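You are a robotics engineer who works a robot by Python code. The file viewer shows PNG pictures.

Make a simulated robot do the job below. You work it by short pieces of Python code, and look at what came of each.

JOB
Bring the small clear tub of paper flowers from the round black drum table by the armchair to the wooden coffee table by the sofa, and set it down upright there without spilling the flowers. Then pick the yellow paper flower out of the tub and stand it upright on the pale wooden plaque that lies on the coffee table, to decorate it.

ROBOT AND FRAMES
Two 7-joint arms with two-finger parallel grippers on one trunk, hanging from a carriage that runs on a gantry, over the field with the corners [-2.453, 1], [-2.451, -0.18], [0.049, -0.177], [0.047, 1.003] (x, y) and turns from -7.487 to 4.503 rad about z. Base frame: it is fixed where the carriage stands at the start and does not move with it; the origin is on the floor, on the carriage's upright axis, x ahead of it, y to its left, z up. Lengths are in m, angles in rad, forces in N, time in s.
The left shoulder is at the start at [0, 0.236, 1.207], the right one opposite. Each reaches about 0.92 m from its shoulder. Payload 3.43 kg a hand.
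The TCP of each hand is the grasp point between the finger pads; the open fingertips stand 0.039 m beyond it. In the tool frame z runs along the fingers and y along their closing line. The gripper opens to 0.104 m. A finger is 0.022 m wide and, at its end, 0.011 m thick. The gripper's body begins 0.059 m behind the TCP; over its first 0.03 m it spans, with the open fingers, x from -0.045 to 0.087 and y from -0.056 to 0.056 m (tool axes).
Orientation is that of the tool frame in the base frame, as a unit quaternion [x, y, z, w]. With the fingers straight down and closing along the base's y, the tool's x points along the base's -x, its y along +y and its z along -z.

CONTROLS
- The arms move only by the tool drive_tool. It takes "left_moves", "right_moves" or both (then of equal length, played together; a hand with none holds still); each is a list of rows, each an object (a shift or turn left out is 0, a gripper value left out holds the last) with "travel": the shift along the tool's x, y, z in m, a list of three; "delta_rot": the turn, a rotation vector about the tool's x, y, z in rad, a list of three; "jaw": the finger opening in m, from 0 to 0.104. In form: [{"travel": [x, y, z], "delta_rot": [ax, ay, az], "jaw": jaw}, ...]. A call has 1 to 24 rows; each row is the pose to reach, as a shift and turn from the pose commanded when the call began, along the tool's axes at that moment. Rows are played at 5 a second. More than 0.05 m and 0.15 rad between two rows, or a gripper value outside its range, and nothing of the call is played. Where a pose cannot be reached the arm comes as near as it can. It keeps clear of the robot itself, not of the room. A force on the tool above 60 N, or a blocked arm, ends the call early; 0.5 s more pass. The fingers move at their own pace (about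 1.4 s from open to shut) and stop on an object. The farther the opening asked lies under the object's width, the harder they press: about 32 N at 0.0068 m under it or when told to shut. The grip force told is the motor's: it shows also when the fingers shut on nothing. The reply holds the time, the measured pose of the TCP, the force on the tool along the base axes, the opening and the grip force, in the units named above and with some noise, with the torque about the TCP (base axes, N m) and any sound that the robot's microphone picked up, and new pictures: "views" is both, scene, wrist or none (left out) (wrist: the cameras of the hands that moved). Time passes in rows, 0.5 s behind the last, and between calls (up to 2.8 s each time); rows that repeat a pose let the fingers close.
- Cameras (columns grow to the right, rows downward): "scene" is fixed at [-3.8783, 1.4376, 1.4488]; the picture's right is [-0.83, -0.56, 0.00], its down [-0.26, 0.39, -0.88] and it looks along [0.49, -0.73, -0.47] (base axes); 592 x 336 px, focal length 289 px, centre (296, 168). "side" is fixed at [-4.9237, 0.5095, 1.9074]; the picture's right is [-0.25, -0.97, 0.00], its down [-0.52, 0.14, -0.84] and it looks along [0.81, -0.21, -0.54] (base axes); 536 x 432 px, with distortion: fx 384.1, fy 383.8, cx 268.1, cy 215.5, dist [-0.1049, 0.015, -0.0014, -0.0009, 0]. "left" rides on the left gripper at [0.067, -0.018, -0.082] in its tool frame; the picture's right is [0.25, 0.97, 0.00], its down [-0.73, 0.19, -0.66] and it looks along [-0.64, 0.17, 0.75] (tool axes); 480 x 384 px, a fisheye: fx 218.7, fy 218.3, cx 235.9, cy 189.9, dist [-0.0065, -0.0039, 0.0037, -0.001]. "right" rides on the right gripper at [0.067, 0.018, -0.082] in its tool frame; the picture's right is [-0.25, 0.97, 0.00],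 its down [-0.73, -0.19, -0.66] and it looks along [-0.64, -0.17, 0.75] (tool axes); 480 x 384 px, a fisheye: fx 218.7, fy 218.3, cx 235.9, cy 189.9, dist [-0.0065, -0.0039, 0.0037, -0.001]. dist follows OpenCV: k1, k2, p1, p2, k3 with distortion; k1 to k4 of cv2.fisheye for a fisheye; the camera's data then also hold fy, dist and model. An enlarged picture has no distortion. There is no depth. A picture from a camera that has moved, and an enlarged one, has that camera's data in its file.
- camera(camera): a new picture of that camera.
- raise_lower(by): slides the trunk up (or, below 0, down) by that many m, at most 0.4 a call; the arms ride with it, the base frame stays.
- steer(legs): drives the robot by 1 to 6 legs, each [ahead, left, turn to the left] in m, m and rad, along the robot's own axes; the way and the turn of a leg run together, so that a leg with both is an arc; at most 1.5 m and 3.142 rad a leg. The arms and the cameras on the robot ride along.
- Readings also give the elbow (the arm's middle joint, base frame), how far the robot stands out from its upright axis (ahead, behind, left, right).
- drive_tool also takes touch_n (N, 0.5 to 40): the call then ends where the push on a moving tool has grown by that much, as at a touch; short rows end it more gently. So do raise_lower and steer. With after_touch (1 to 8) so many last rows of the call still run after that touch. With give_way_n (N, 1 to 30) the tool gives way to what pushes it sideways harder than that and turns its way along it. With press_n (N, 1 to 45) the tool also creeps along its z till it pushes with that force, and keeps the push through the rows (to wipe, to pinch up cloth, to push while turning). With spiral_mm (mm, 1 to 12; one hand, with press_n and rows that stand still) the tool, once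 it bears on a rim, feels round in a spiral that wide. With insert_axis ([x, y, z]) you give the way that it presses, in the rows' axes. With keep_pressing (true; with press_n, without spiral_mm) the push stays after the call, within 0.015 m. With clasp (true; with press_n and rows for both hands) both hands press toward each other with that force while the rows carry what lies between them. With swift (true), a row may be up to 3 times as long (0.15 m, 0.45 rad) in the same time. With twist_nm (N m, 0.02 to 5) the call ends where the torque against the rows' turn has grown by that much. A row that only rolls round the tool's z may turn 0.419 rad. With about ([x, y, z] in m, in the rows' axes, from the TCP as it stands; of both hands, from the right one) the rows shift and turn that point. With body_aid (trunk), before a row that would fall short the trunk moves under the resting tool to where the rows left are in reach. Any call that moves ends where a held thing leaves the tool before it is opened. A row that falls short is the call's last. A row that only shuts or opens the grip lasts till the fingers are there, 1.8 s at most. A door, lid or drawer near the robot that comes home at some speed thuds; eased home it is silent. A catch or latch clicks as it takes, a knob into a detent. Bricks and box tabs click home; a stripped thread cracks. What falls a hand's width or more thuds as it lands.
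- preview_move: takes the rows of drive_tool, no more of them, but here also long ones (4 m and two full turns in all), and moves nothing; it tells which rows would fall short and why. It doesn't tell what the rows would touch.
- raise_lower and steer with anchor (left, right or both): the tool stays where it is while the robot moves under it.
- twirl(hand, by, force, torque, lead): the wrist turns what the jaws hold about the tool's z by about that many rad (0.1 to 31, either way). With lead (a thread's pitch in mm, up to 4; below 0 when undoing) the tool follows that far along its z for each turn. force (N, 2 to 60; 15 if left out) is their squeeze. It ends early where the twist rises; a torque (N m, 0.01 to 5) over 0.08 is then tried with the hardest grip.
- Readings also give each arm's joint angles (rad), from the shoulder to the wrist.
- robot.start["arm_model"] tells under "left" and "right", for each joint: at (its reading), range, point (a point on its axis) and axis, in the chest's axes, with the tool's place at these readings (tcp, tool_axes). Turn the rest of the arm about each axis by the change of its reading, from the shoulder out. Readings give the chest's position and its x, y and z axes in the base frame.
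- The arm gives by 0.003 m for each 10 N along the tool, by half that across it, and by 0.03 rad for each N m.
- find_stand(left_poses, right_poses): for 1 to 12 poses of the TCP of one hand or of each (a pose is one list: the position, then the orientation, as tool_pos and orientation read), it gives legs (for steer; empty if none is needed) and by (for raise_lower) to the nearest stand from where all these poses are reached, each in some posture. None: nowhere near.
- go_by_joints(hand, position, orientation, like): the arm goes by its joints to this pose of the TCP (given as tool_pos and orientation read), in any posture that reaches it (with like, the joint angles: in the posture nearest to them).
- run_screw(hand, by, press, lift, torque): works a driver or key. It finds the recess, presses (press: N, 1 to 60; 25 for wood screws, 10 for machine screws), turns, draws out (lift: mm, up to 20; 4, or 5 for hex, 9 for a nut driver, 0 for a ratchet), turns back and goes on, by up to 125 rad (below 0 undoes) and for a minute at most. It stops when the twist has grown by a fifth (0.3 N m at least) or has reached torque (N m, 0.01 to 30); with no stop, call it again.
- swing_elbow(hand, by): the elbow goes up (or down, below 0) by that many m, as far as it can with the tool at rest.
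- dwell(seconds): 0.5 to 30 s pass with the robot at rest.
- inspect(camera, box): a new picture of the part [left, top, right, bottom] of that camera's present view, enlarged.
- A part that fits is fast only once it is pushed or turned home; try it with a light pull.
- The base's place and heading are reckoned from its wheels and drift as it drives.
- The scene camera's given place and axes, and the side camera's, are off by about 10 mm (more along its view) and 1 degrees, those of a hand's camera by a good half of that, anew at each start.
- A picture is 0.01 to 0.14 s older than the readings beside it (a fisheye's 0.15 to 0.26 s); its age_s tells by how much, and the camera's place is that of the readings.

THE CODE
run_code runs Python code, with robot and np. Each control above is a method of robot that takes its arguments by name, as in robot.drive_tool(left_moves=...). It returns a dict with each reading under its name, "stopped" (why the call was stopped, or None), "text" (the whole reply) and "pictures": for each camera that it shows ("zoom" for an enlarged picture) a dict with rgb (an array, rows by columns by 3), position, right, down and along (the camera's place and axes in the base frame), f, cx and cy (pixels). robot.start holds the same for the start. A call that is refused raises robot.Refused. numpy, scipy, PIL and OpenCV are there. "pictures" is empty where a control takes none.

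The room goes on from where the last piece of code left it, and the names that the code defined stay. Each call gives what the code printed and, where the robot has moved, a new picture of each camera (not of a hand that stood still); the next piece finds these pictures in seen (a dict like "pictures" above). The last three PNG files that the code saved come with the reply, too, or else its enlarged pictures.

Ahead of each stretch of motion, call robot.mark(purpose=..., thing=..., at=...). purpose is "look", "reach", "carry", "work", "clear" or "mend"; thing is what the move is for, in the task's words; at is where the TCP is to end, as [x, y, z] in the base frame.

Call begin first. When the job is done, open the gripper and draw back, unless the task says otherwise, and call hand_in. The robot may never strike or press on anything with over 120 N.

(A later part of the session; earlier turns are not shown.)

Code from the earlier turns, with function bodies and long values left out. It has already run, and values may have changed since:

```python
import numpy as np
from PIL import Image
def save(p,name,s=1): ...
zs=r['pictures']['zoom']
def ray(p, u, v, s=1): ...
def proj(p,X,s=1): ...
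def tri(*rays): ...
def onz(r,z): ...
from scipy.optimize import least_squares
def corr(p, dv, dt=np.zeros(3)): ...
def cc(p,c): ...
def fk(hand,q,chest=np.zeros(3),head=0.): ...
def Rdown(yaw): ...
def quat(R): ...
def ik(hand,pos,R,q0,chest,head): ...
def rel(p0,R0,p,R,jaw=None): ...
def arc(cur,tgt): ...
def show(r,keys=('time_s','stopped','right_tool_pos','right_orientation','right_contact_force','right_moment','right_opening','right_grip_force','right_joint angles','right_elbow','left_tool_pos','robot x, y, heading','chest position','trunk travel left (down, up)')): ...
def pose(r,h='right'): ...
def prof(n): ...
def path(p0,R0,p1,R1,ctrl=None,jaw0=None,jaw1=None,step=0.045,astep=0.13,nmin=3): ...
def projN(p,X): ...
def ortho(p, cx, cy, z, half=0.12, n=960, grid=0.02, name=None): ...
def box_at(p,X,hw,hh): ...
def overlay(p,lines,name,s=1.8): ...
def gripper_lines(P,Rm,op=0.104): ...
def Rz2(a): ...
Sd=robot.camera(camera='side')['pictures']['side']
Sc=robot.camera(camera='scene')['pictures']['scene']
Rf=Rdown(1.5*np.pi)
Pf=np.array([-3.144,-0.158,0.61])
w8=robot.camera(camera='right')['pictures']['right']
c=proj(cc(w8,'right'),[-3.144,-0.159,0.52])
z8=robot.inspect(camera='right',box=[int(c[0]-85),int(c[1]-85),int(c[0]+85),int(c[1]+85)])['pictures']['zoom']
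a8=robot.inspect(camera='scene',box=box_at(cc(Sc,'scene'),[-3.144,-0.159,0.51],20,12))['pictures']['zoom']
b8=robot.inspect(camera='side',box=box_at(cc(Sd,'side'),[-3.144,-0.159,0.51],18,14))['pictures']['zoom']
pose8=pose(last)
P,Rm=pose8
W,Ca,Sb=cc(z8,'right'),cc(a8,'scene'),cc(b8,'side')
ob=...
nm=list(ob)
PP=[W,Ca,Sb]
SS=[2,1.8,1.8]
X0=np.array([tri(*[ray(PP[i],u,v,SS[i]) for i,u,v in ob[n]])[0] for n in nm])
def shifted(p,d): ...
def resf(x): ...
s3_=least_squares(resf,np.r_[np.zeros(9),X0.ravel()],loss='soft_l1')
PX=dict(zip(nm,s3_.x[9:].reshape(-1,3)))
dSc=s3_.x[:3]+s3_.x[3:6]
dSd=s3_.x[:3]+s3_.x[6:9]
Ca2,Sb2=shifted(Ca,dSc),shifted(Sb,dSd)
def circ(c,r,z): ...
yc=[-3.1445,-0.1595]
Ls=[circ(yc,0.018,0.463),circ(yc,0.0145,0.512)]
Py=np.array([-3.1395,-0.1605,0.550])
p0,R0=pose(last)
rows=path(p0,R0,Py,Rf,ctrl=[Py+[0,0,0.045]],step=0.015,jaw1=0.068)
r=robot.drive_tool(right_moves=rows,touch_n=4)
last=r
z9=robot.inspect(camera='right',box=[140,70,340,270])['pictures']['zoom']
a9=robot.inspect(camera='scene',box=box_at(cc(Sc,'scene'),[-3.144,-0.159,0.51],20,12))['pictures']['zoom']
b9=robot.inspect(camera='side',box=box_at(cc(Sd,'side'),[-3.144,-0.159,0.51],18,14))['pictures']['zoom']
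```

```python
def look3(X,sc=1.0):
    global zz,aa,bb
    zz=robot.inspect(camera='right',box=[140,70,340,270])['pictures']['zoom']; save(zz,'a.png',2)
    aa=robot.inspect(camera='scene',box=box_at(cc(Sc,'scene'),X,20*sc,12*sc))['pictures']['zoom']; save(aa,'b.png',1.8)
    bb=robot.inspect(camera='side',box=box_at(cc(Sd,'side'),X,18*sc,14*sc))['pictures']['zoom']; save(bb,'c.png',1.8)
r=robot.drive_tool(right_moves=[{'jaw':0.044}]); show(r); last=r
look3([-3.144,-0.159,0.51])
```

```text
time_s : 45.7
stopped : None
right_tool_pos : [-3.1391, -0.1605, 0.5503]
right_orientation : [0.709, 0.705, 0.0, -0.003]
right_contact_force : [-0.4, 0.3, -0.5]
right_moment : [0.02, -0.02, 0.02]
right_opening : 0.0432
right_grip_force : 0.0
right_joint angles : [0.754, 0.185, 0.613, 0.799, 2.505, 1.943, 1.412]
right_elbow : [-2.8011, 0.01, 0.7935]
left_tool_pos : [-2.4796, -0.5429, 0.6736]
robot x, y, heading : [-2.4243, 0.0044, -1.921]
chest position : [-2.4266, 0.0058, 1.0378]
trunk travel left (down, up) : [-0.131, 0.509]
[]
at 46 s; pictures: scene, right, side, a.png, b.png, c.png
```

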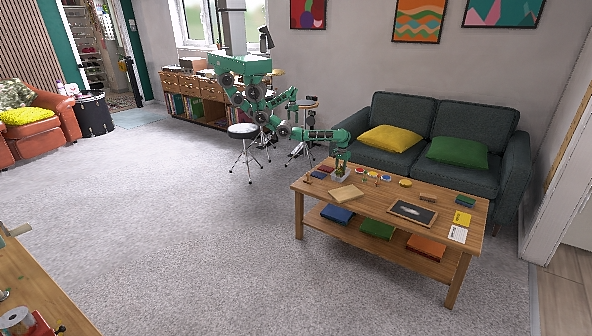

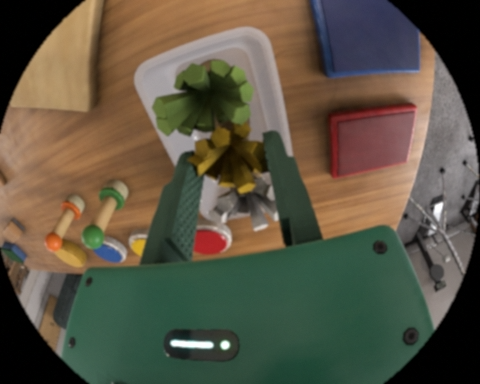

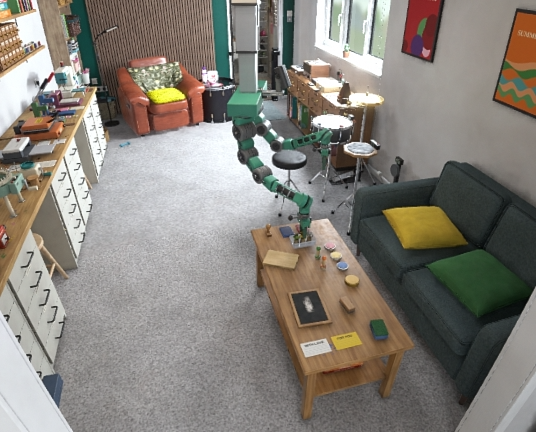

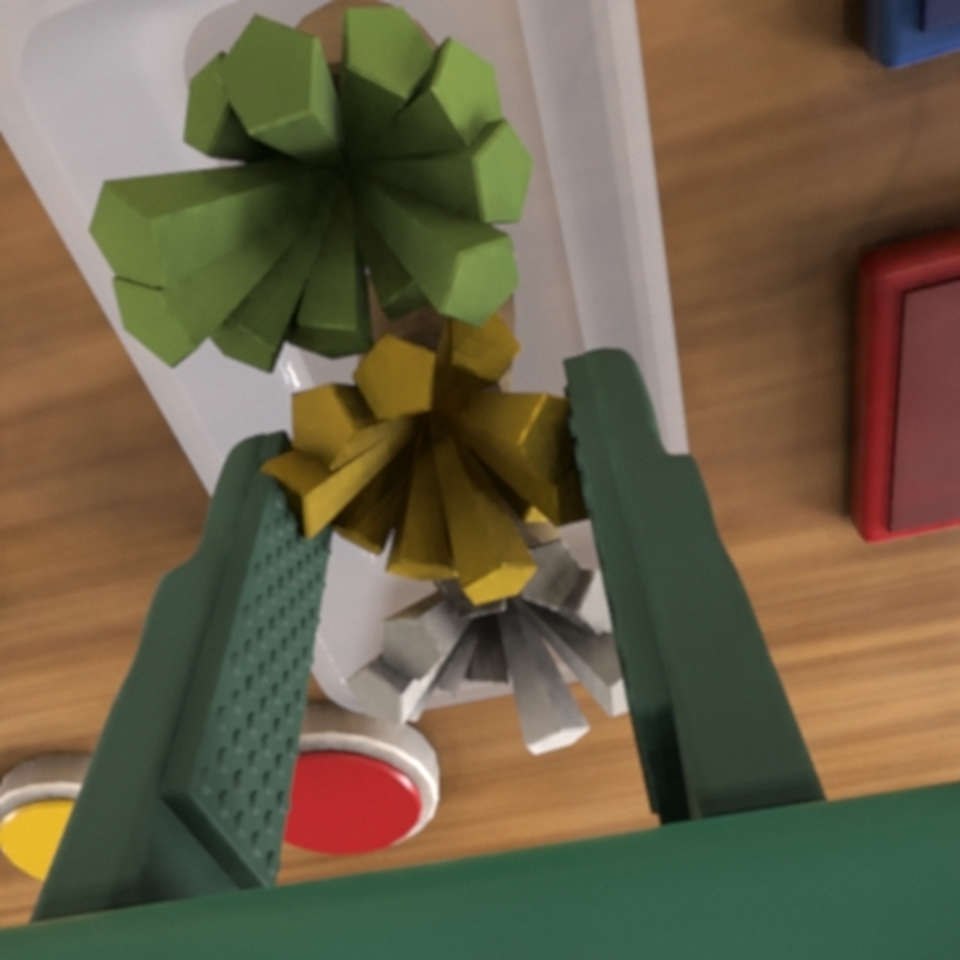

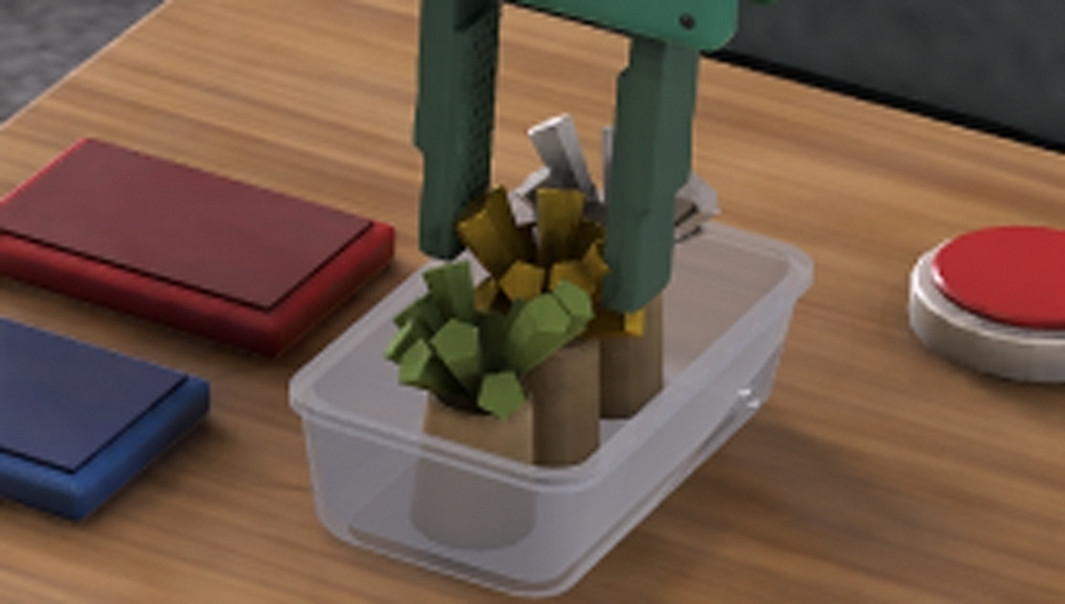

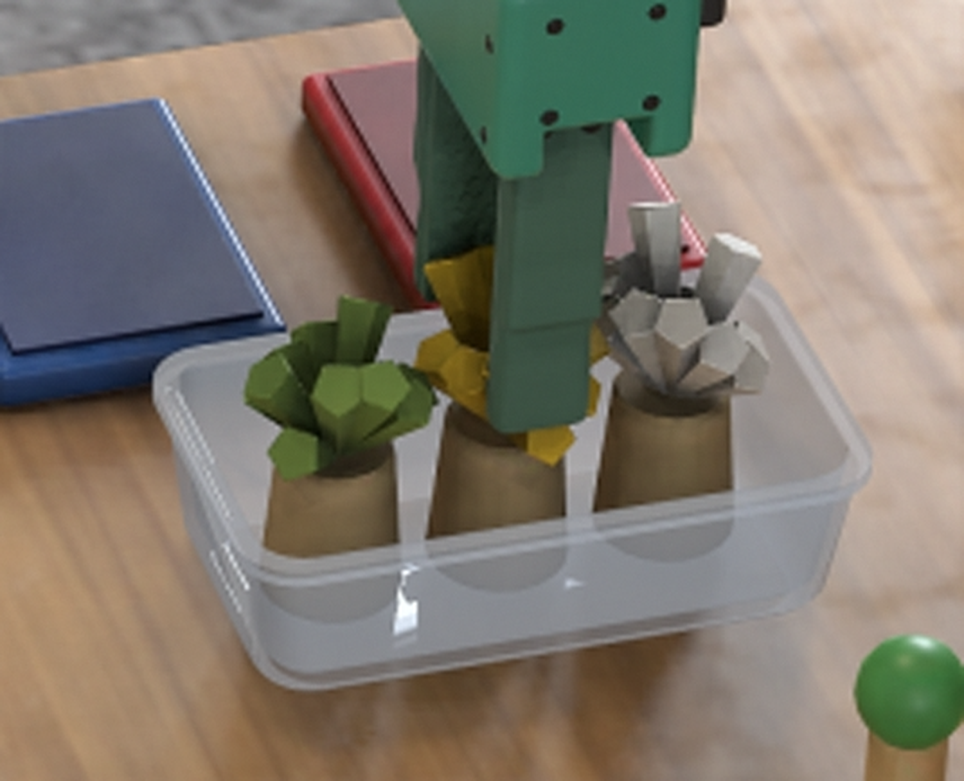

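```python
Py2=np.array([-3.1392,-0.1615,0.530])
robot.mark(purpose='reach',thing='yellow paper flower',at=[float(x) for x in Py2])
p0,R0=pose(last)
rows=path(p0,R0,Py2,R0,step=0.006,jaw1=0.040)
r=robot.drive_tool(right_moves=rows,touch_n=3); show(r); last=r
if r['stopped'] is None and r['right_grip_force']<3:
    r=robot.drive_tool(right_moves=[{'jaw':0.024}]); show(r); last=r
look3([-3.144,-0.159,0.51])
```

```text
time_s : 47.3
stopped : None
right_tool_pos : [-3.141, -0.1619, 0.5301]
right_orientation : [0.709, 0.705, 0.0, -0.003]
right_contact_force : [0.3, 0.2, 0.1]
right_moment : [-0.01, -0.01, 0.01]
right_opening : 0.0396
right_grip_force : 0.0
right_joint angles : [0.752, 0.216, 0.559, 0.771, 2.538, 1.873, 1.449]
right_elbow : [-2.8038, 0.0071, 0.7907]
left_tool_pos : [-2.4795, -0.5429, 0.6736]
robot x, y, heading : [-2.4243, 0.0044, -1.921]
chest position : [-2.4266, 0.0058, 1.0378]
trunk travel left (down, up) : [-0.131, 0.509]
[]
time_s : 48.3
stopped : None
right_tool_pos : [-3.141, -0.1619, 0.5301]
right_orientation : [0.706, 0.708, 0.0, -0.003]
right_contact_force : [0.5, -0.2, -0.8]
right_moment : [0.01, 0.02, -0.01]
right_opening : 0.0388
right_grip_force : 32.1
right_joint angles : [0.752, 0.216, 0.56, 0.771, 2.539, 1.873, 1.44]
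right_elbow : [-2.8048, 0.0073, 0.7907]
left_tool_pos : [-2.4796, -0.5429, 0.6736]
robot x, y, heading : [-2.4243, 0.0044, -1.921]
chest position : [-2.4266, 0.0058, 1.0378]
trunk travel left (down, up) : [-0.131, 0.509]
[]
at 48 s; pictures: scene, right, side, a.png, b.png, c.png
```

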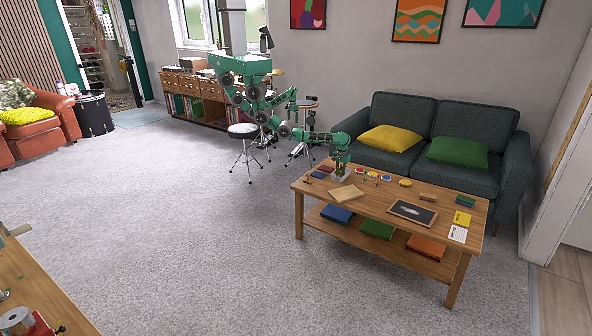

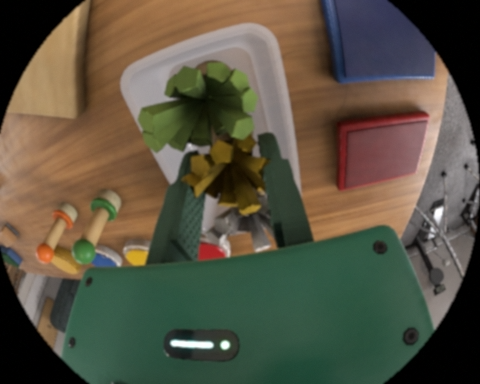

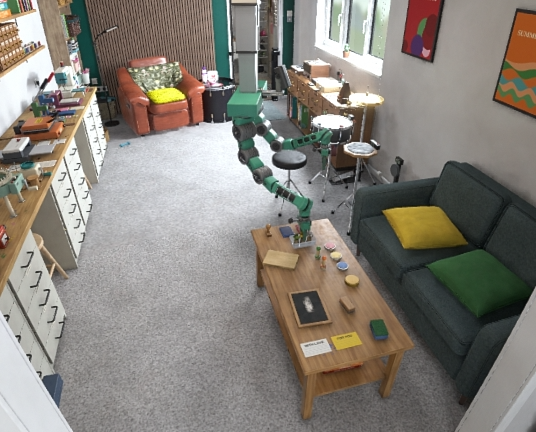

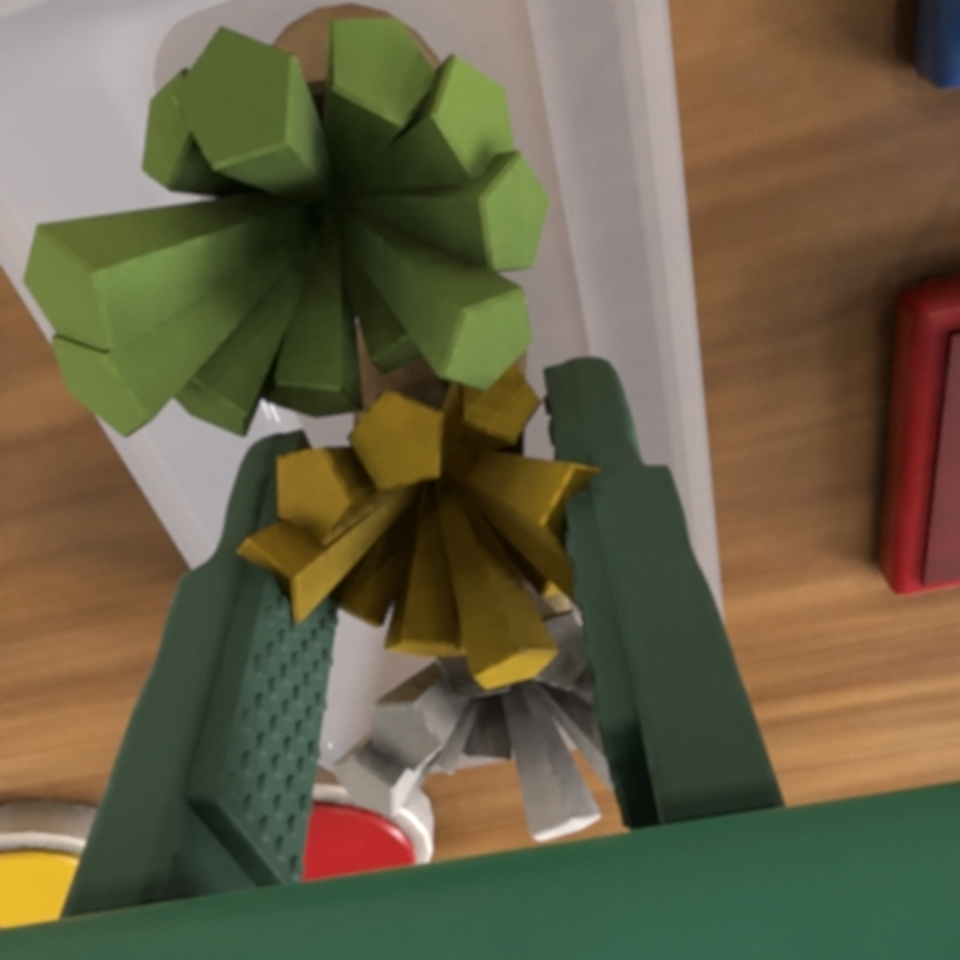

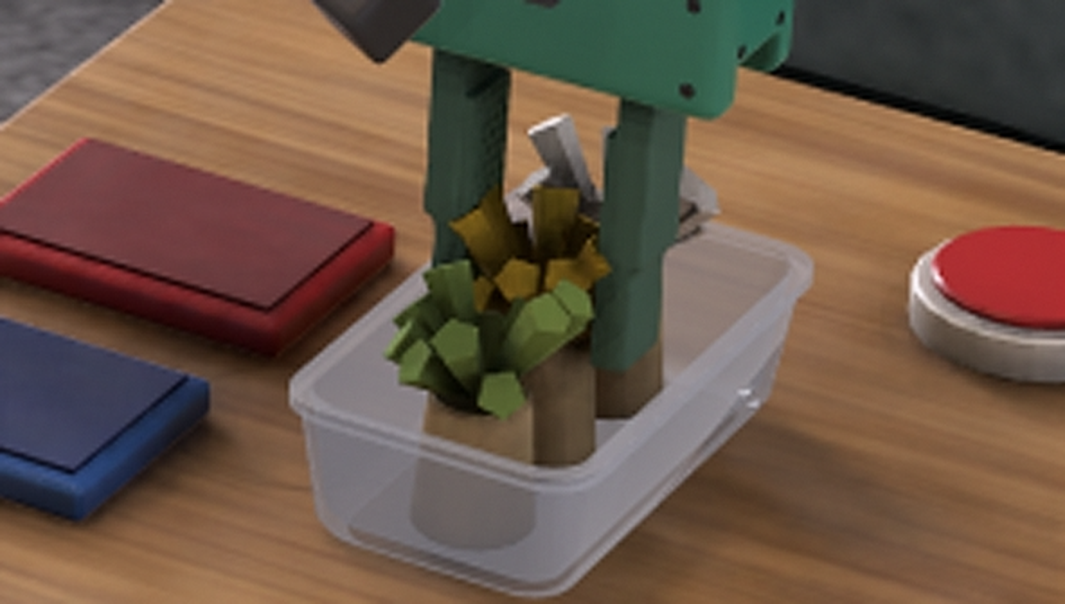

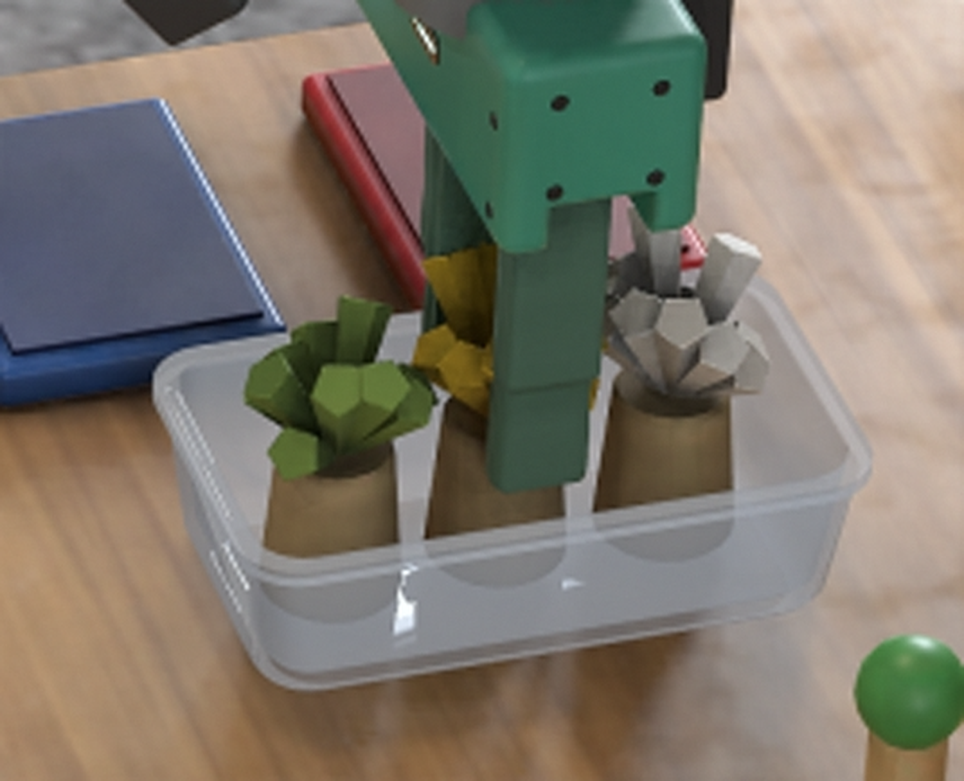

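```python
pose_fg=pose(last)
PL_target=np.array([-3.265,0.008,0.543])
robot.mark(purpose='carry',thing='yellow paper flower',at=[float(x) for x in PL_target])
p0,R0=pose(last)
rows=path(p0,R0,p0+[0,0,0.10],R0,step=0.015)
print(len(rows))
r=robot.drive_tool(right_moves=rows); show(r); last=r
look3([-3.144,-0.159,0.55],1.5)
```

```text
9
time_s : 50.5
stopped : None
right_tool_pos : [-3.1412, -0.1625, 0.6317]
right_orientation : [0.706, 0.708, 0.0, -0.003]
right_contact_force : [0.6, 0.2, -0.7]
right_moment : [-0.01, -0.04, 0.01]
right_opening : 0.0388
right_grip_force : 31.5
right_joint angles : [0.754, 0.143, 0.771, 0.853, 2.358, 2.203, 1.257]
right_elbow : [-2.8041, 0.0073, 0.8099]
left_tool_pos : [-2.4796, -0.5429, 0.6736]
robot x, y, heading : [-2.4243, 0.0044, -1.921]
chest position : [-2.4266, 0.0058, 1.0378]
trunk travel left (down, up) : [-0.131, 0.509]
[]
at 50 s; pictures: scene, right, side, a.png, b.png, c.png
```

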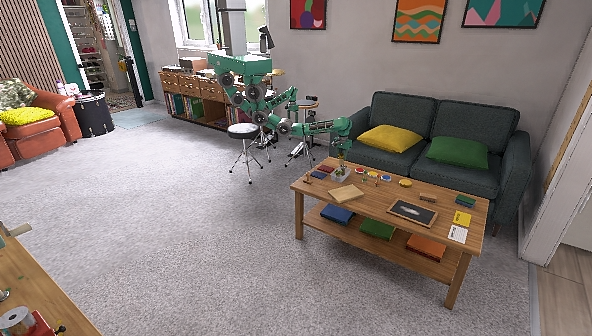

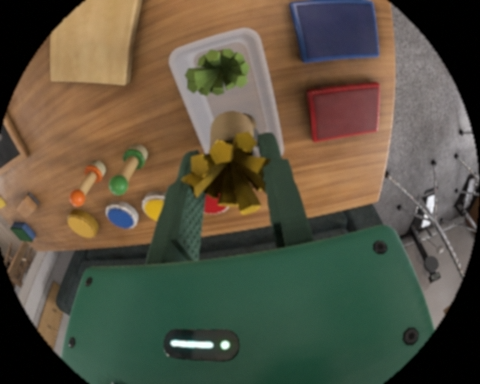

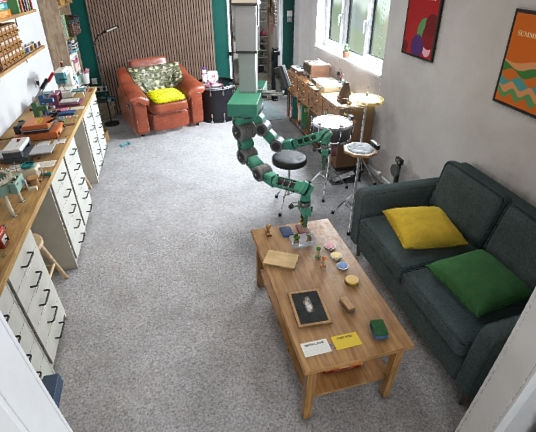

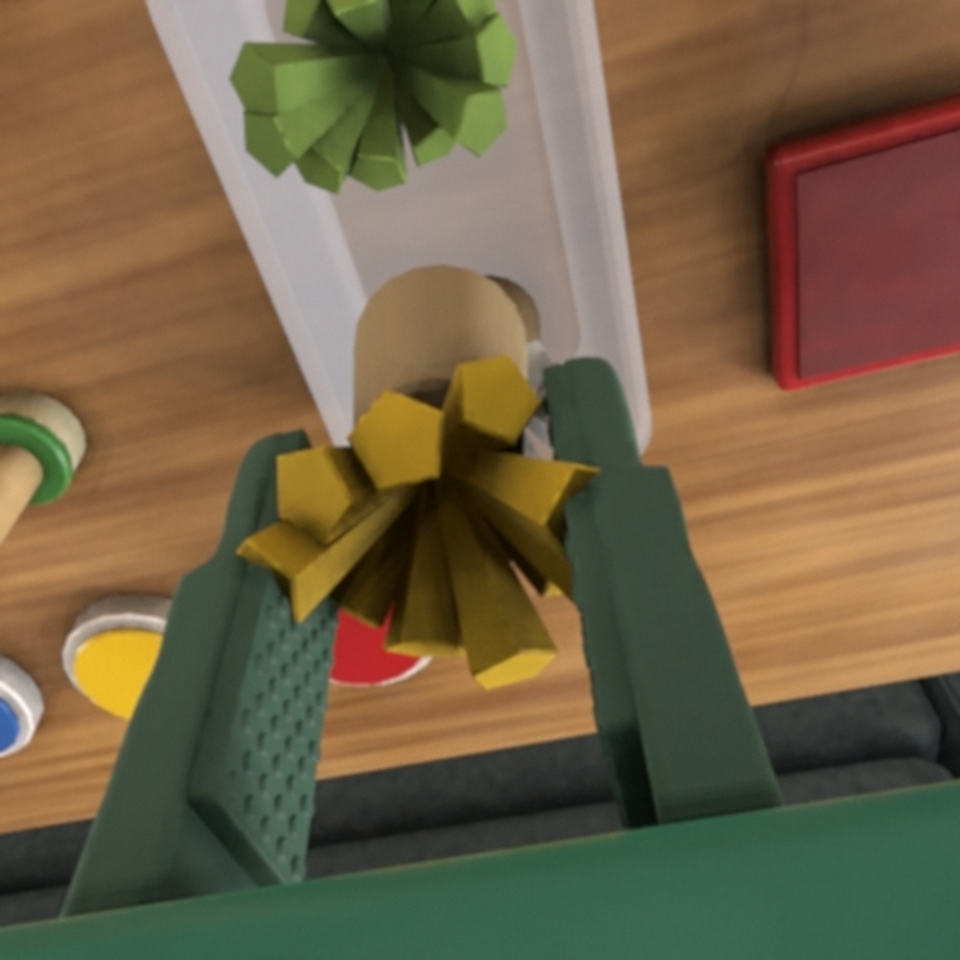

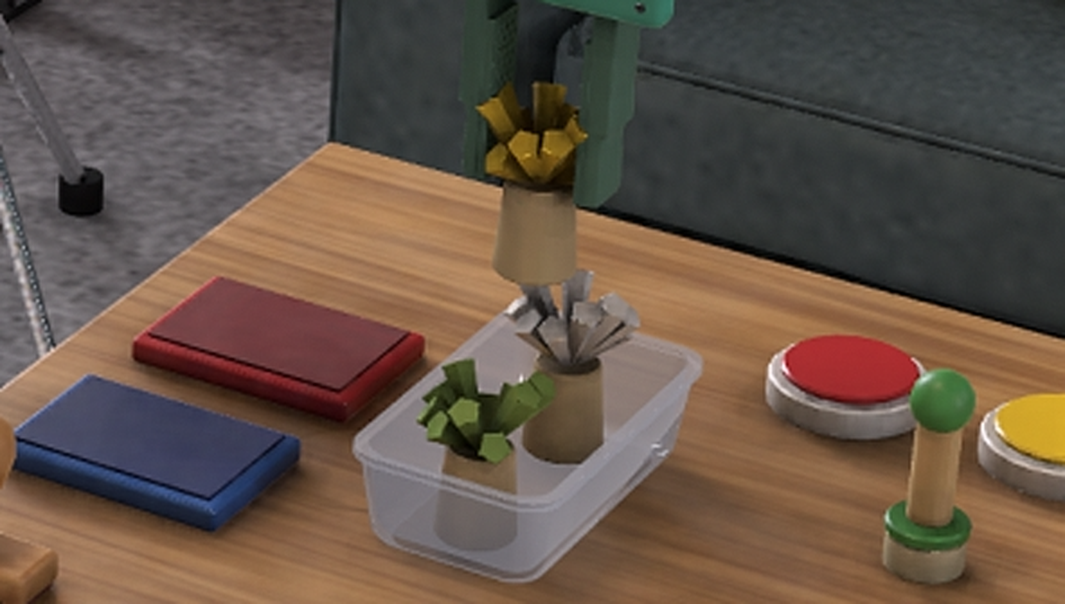

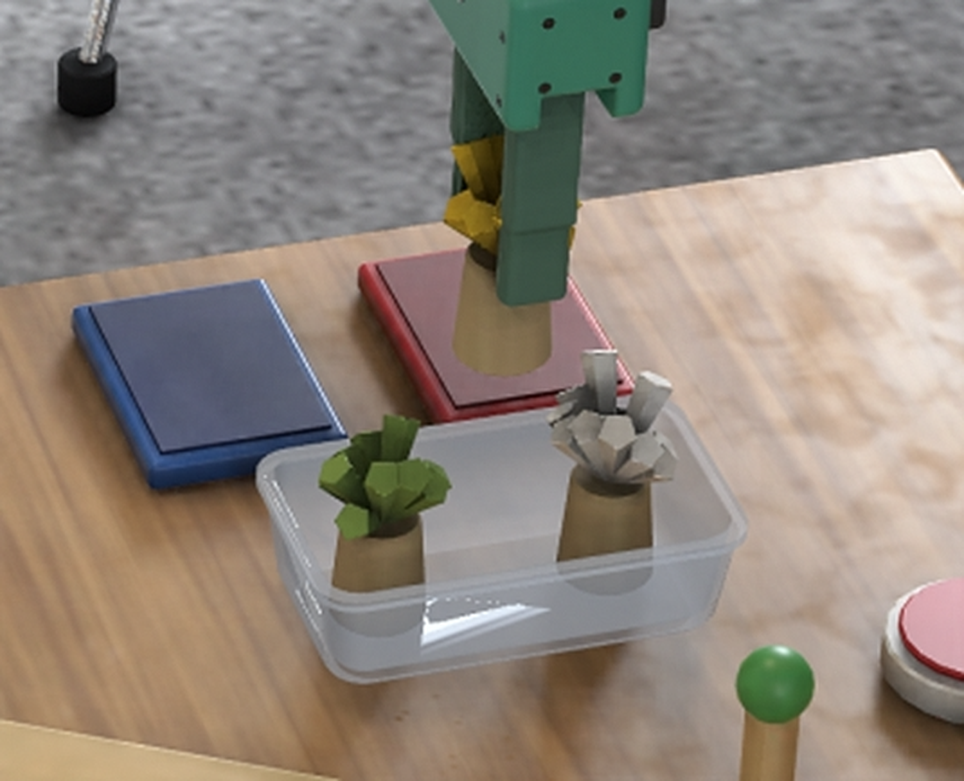

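```python
p0,R0=pose(last)
Ph=np.array([-3.267,0.010,0.556])
robot.mark(purpose='carry',thing='yellow paper flower',at=[-3.267,0.010,0.543])
rows=path(p0,R0,Ph,pose_fg[1],ctrl=[[-3.20,-0.10,0.645],Ph+[0,0,0.08]],step=0.03)
pv=robot.preview_move(right_moves=rows+[rel(p0,R0,Ph-[0,0,0.022],pose_fg[1])])['text']; print(len(rows),pv)
assert 'every row' in pv
r=robot.drive_tool(right_moves=rows); show(r); last=r
p0,R0=pose(last)
d0=p0[2]-0.5475
ds=[d0/2,d0]+list(d0+np.arange(1,11)*0.00125)
r=robot.drive_tool(right_moves=[rel(p0,R0,p0-[0,0,d],R0) for d in ds],touch_n=2.5); show(r); last=r
look3([-3.267,0.01,0.51],1.3)
```

```text
11 every row is in reach
time_s : 53.0
stopped : None
right_tool_pos : [-3.2655, 0.0123, 0.5529]
right_orientation : [0.706, 0.708, 0.0, -0.003]
right_contact_force : [-0.9, -0.1, -0.1]
right_moment : [0.01, 0.02, 0.02]
right_opening : 0.0388
right_grip_force : 32.2
right_joint angles : [1.101, 0.634, 0.328, 0.504, 2.594, 1.758, 1.145]
right_elbow : [-2.8929, 0.0546, 0.8442]
left_tool_pos : [-2.4796, -0.5428, 0.6736]
robot x, y, heading : [-2.4243, 0.0044, -1.921]
chest position : [-2.4266, 0.0059, 1.0378]
trunk travel left (down, up) : [-0.131, 0.509]
[]
time_s : 55.4
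stopped : stopped in row 9 (right hand): the force on the tool changed by as much as was asked; the commanded pose now lies on the row's line, as far along as the tool got
right_tool_pos : [-3.2645, 0.0132, 0.5431]
right_orientation : [0.706, 0.708, 0.0, -0.003]
right_contact_force : [0.1, 0.2, 0.1]
right_moment : [0.02, 0.01, 0.0]
right_opening : 0.0388
right_grip_force : 31.6
right_joint angles : [1.101, 0.654, 0.293, 0.489, 2.611, 1.719, 1.162]
right_elbow : [-2.8982, 0.0558, 0.8441]
left_tool_pos : [-2.4796, -0.5429, 0.6736]
robot x, y, heading : [-2.4243, 0.0044, -1.921]
chest position : [-2.4266, 0.0058, 1.0378]
trunk travel left (down, up) : [-0.131, 0.509]
[]
at 55 s; pictures: scene, right, side, a.png, b.png, c.png
```

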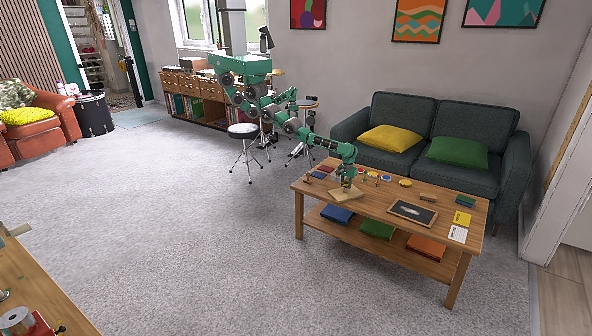

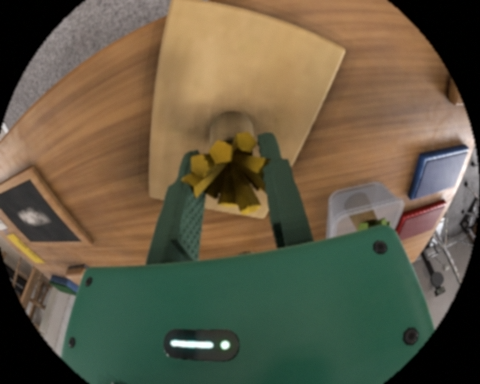

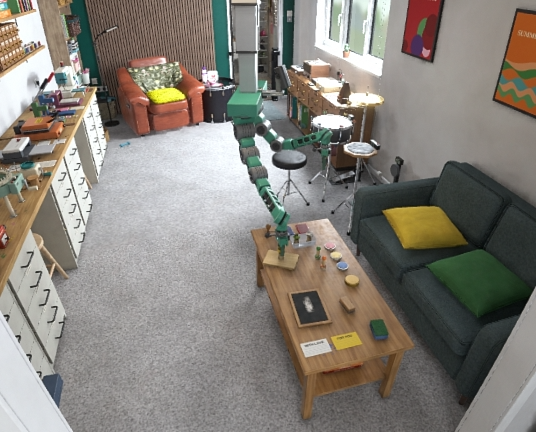

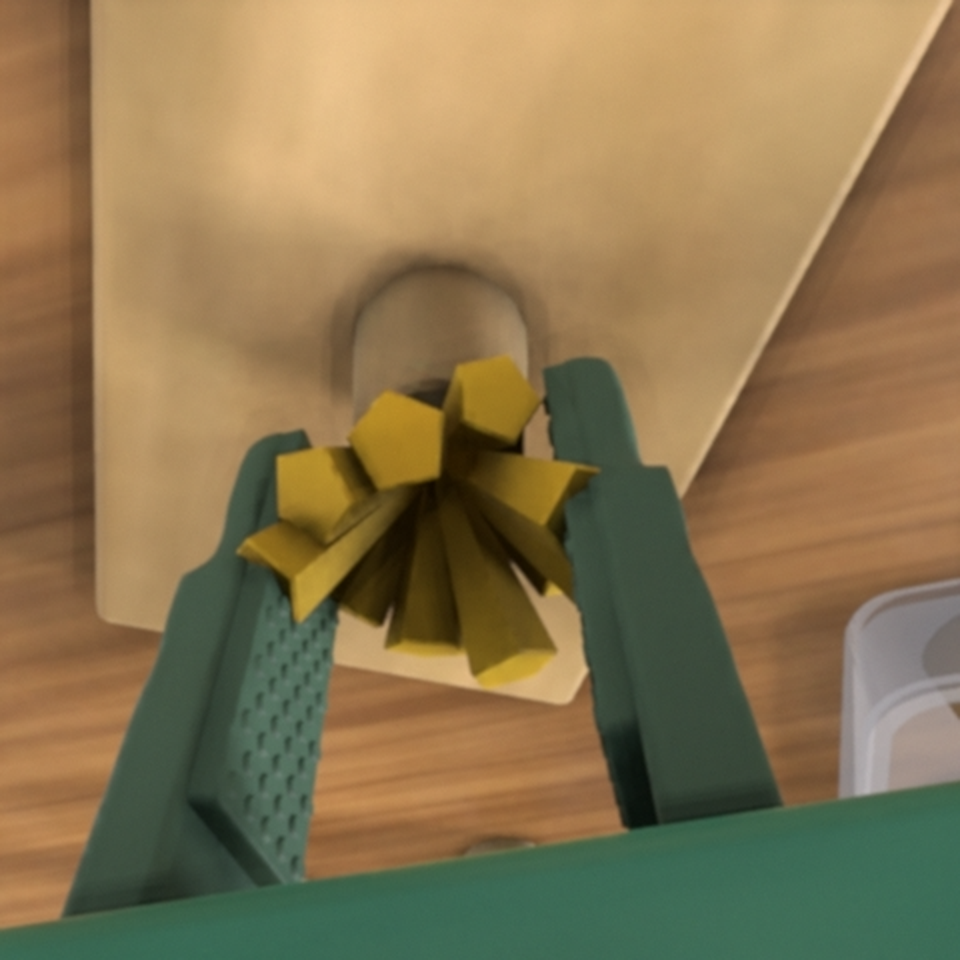

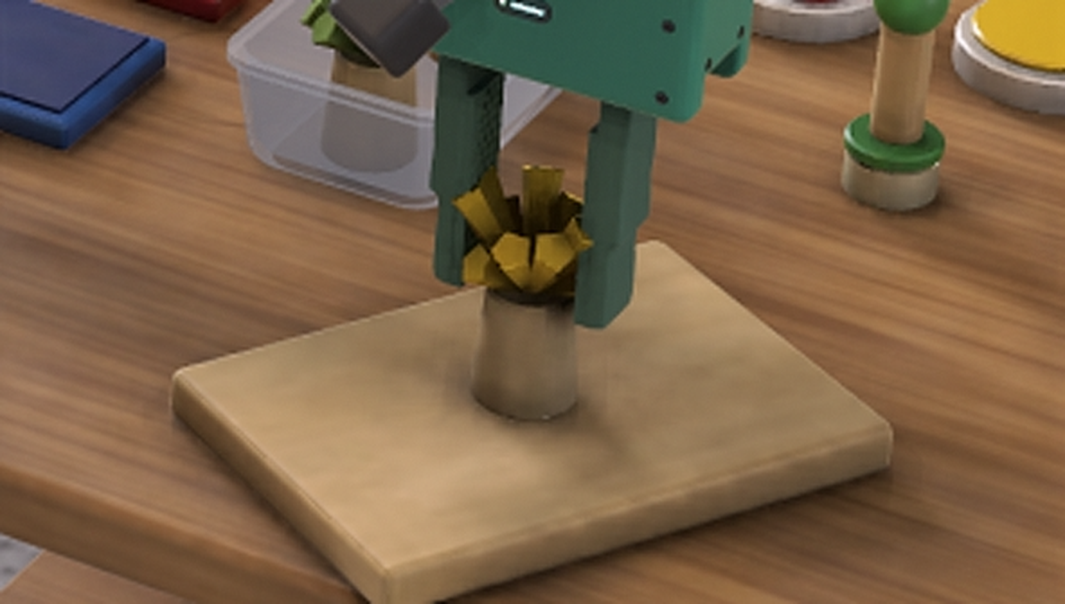

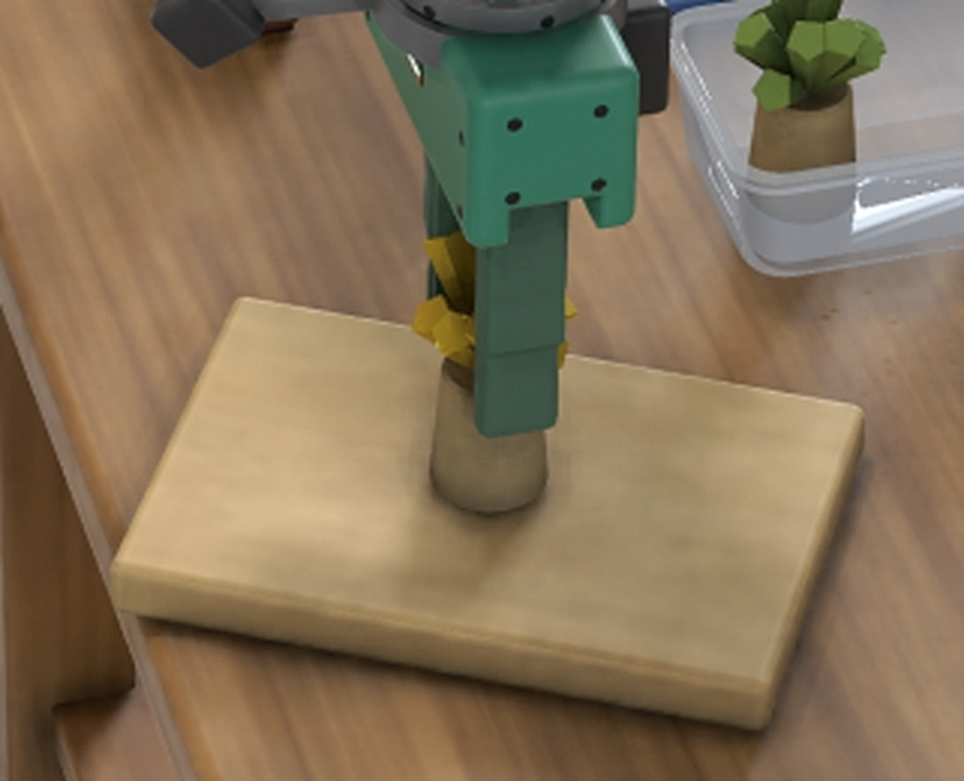

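```python
Pe=np.array([-3.17,0.04,0.72])
robot.mark(purpose='clear',thing='yellow paper flower',at=[float(x) for x in Pe])
p0,R0=pose(last)
rows=[{'jaw':0.075}]+path(p0,R0,Pe,R0,ctrl=[p0+[0,0,0.10],p0+[0,0,0.16]],step=0.035,jaw1=0.104)
pv=robot.preview_move(right_moves=rows)['text']; print(len(rows),pv)
assert 'every row' in pv
r=robot.drive_tool(right_moves=rows); show(r); last=r
aa=robot.inspect(camera='scene',box=[295,155,395,212])['pictures']['zoom']; save(aa,'a.png',1.8)
bb=robot.inspect(camera='side',box=[245,205,355,295])['pictures']['zoom']; save(bb,'b.png',1.8)
cc_=robot.inspect(camera='side',box=[180,50,260,130])['pictures']['zoom']
Image.fromarray(np.hstack([zs['rgb'],cc_['rgb']])).save('c.png')
```

```text
10 every row is in reach
time_s : 58.5
stopped : None
right_tool_pos : [-3.1694, 0.0394, 0.7201]
right_orientation : [0.706, 0.708, -0.001, -0.003]
right_contact_force : [-0.1, -0.1, 0.7]
right_moment : [-0.01, -0.02, -0.03]
right_opening : 0.1034
right_grip_force : 0.1
right_joint angles : [1.129, -0.009, 1.07, 0.888, 2.128, 2.532, 0.649]
right_elbow : [-2.8053, 0.0704, 0.8333]
left_tool_pos : [-2.4797, -0.5429, 0.6736]
robot x, y, heading : [-2.4243, 0.0044, -1.921]
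chest position : [-2.4267, 0.0058, 1.0378]
trunk travel left (down, up) : [-0.131, 0.509]
[]
at 59 s; pictures: scene, right, side, a.png, b.png, c.png
```

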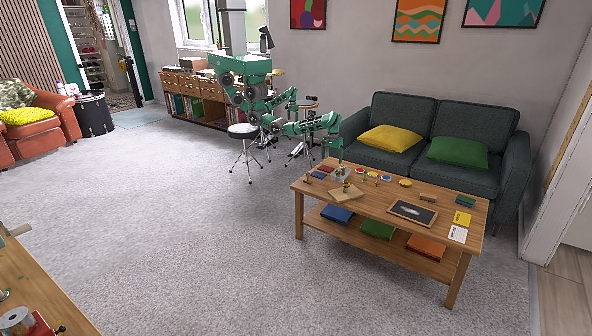

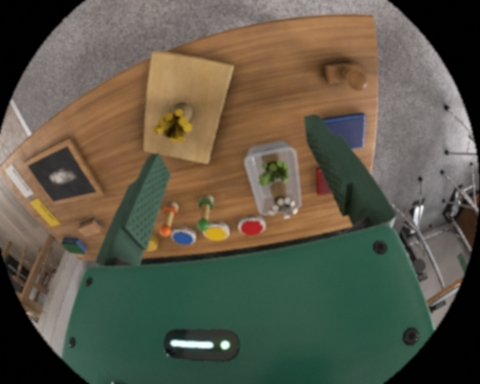

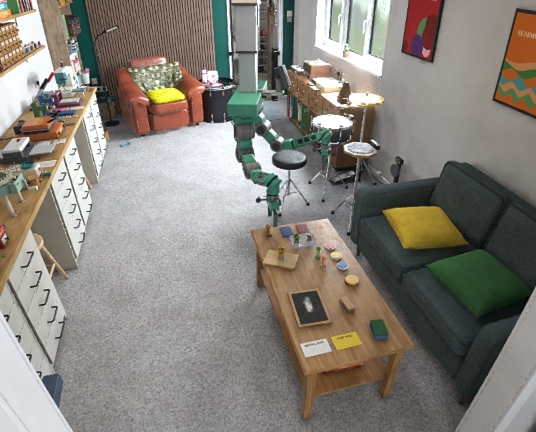

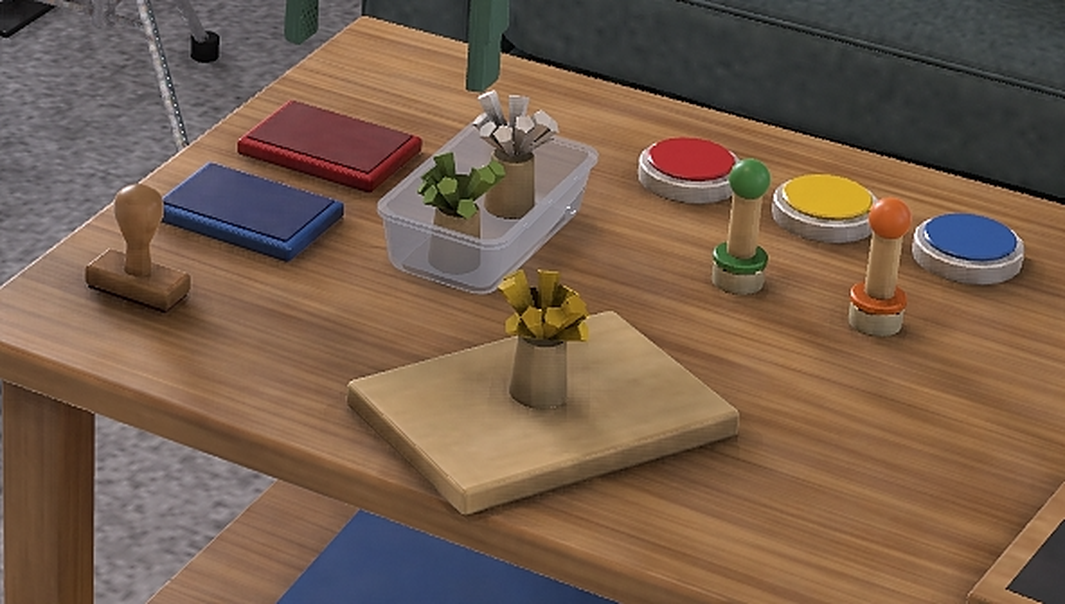

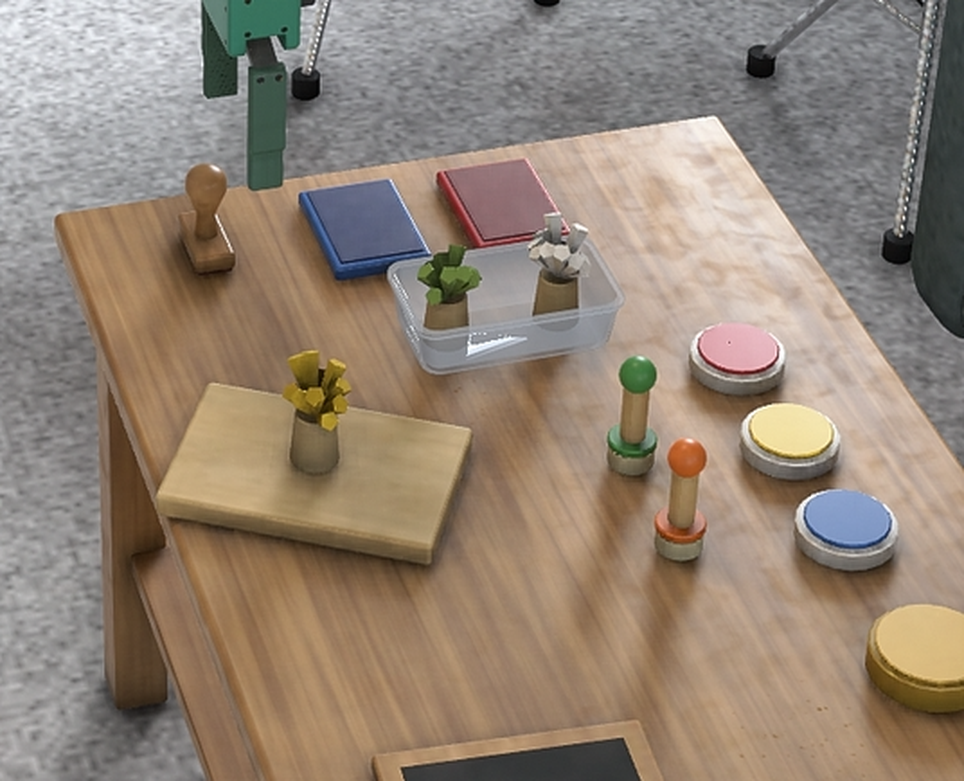

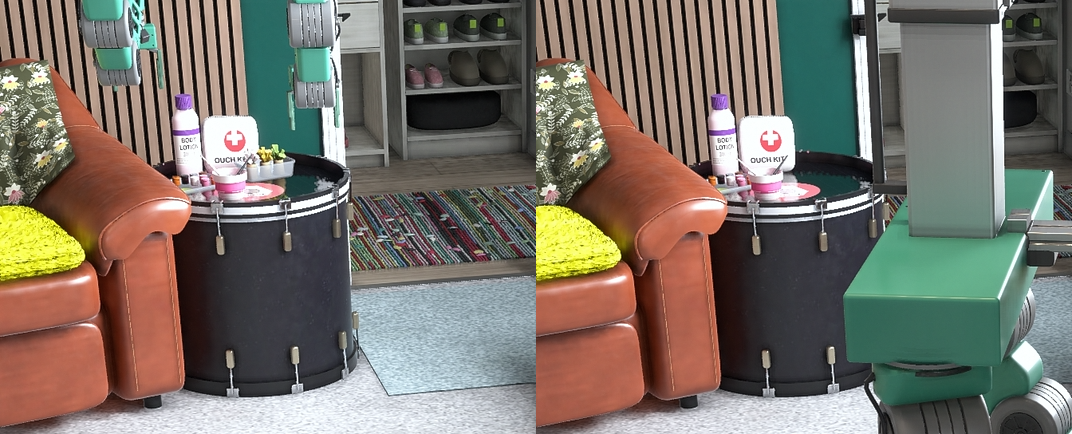

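Request:
hand_in()

```text
Handed in.
```

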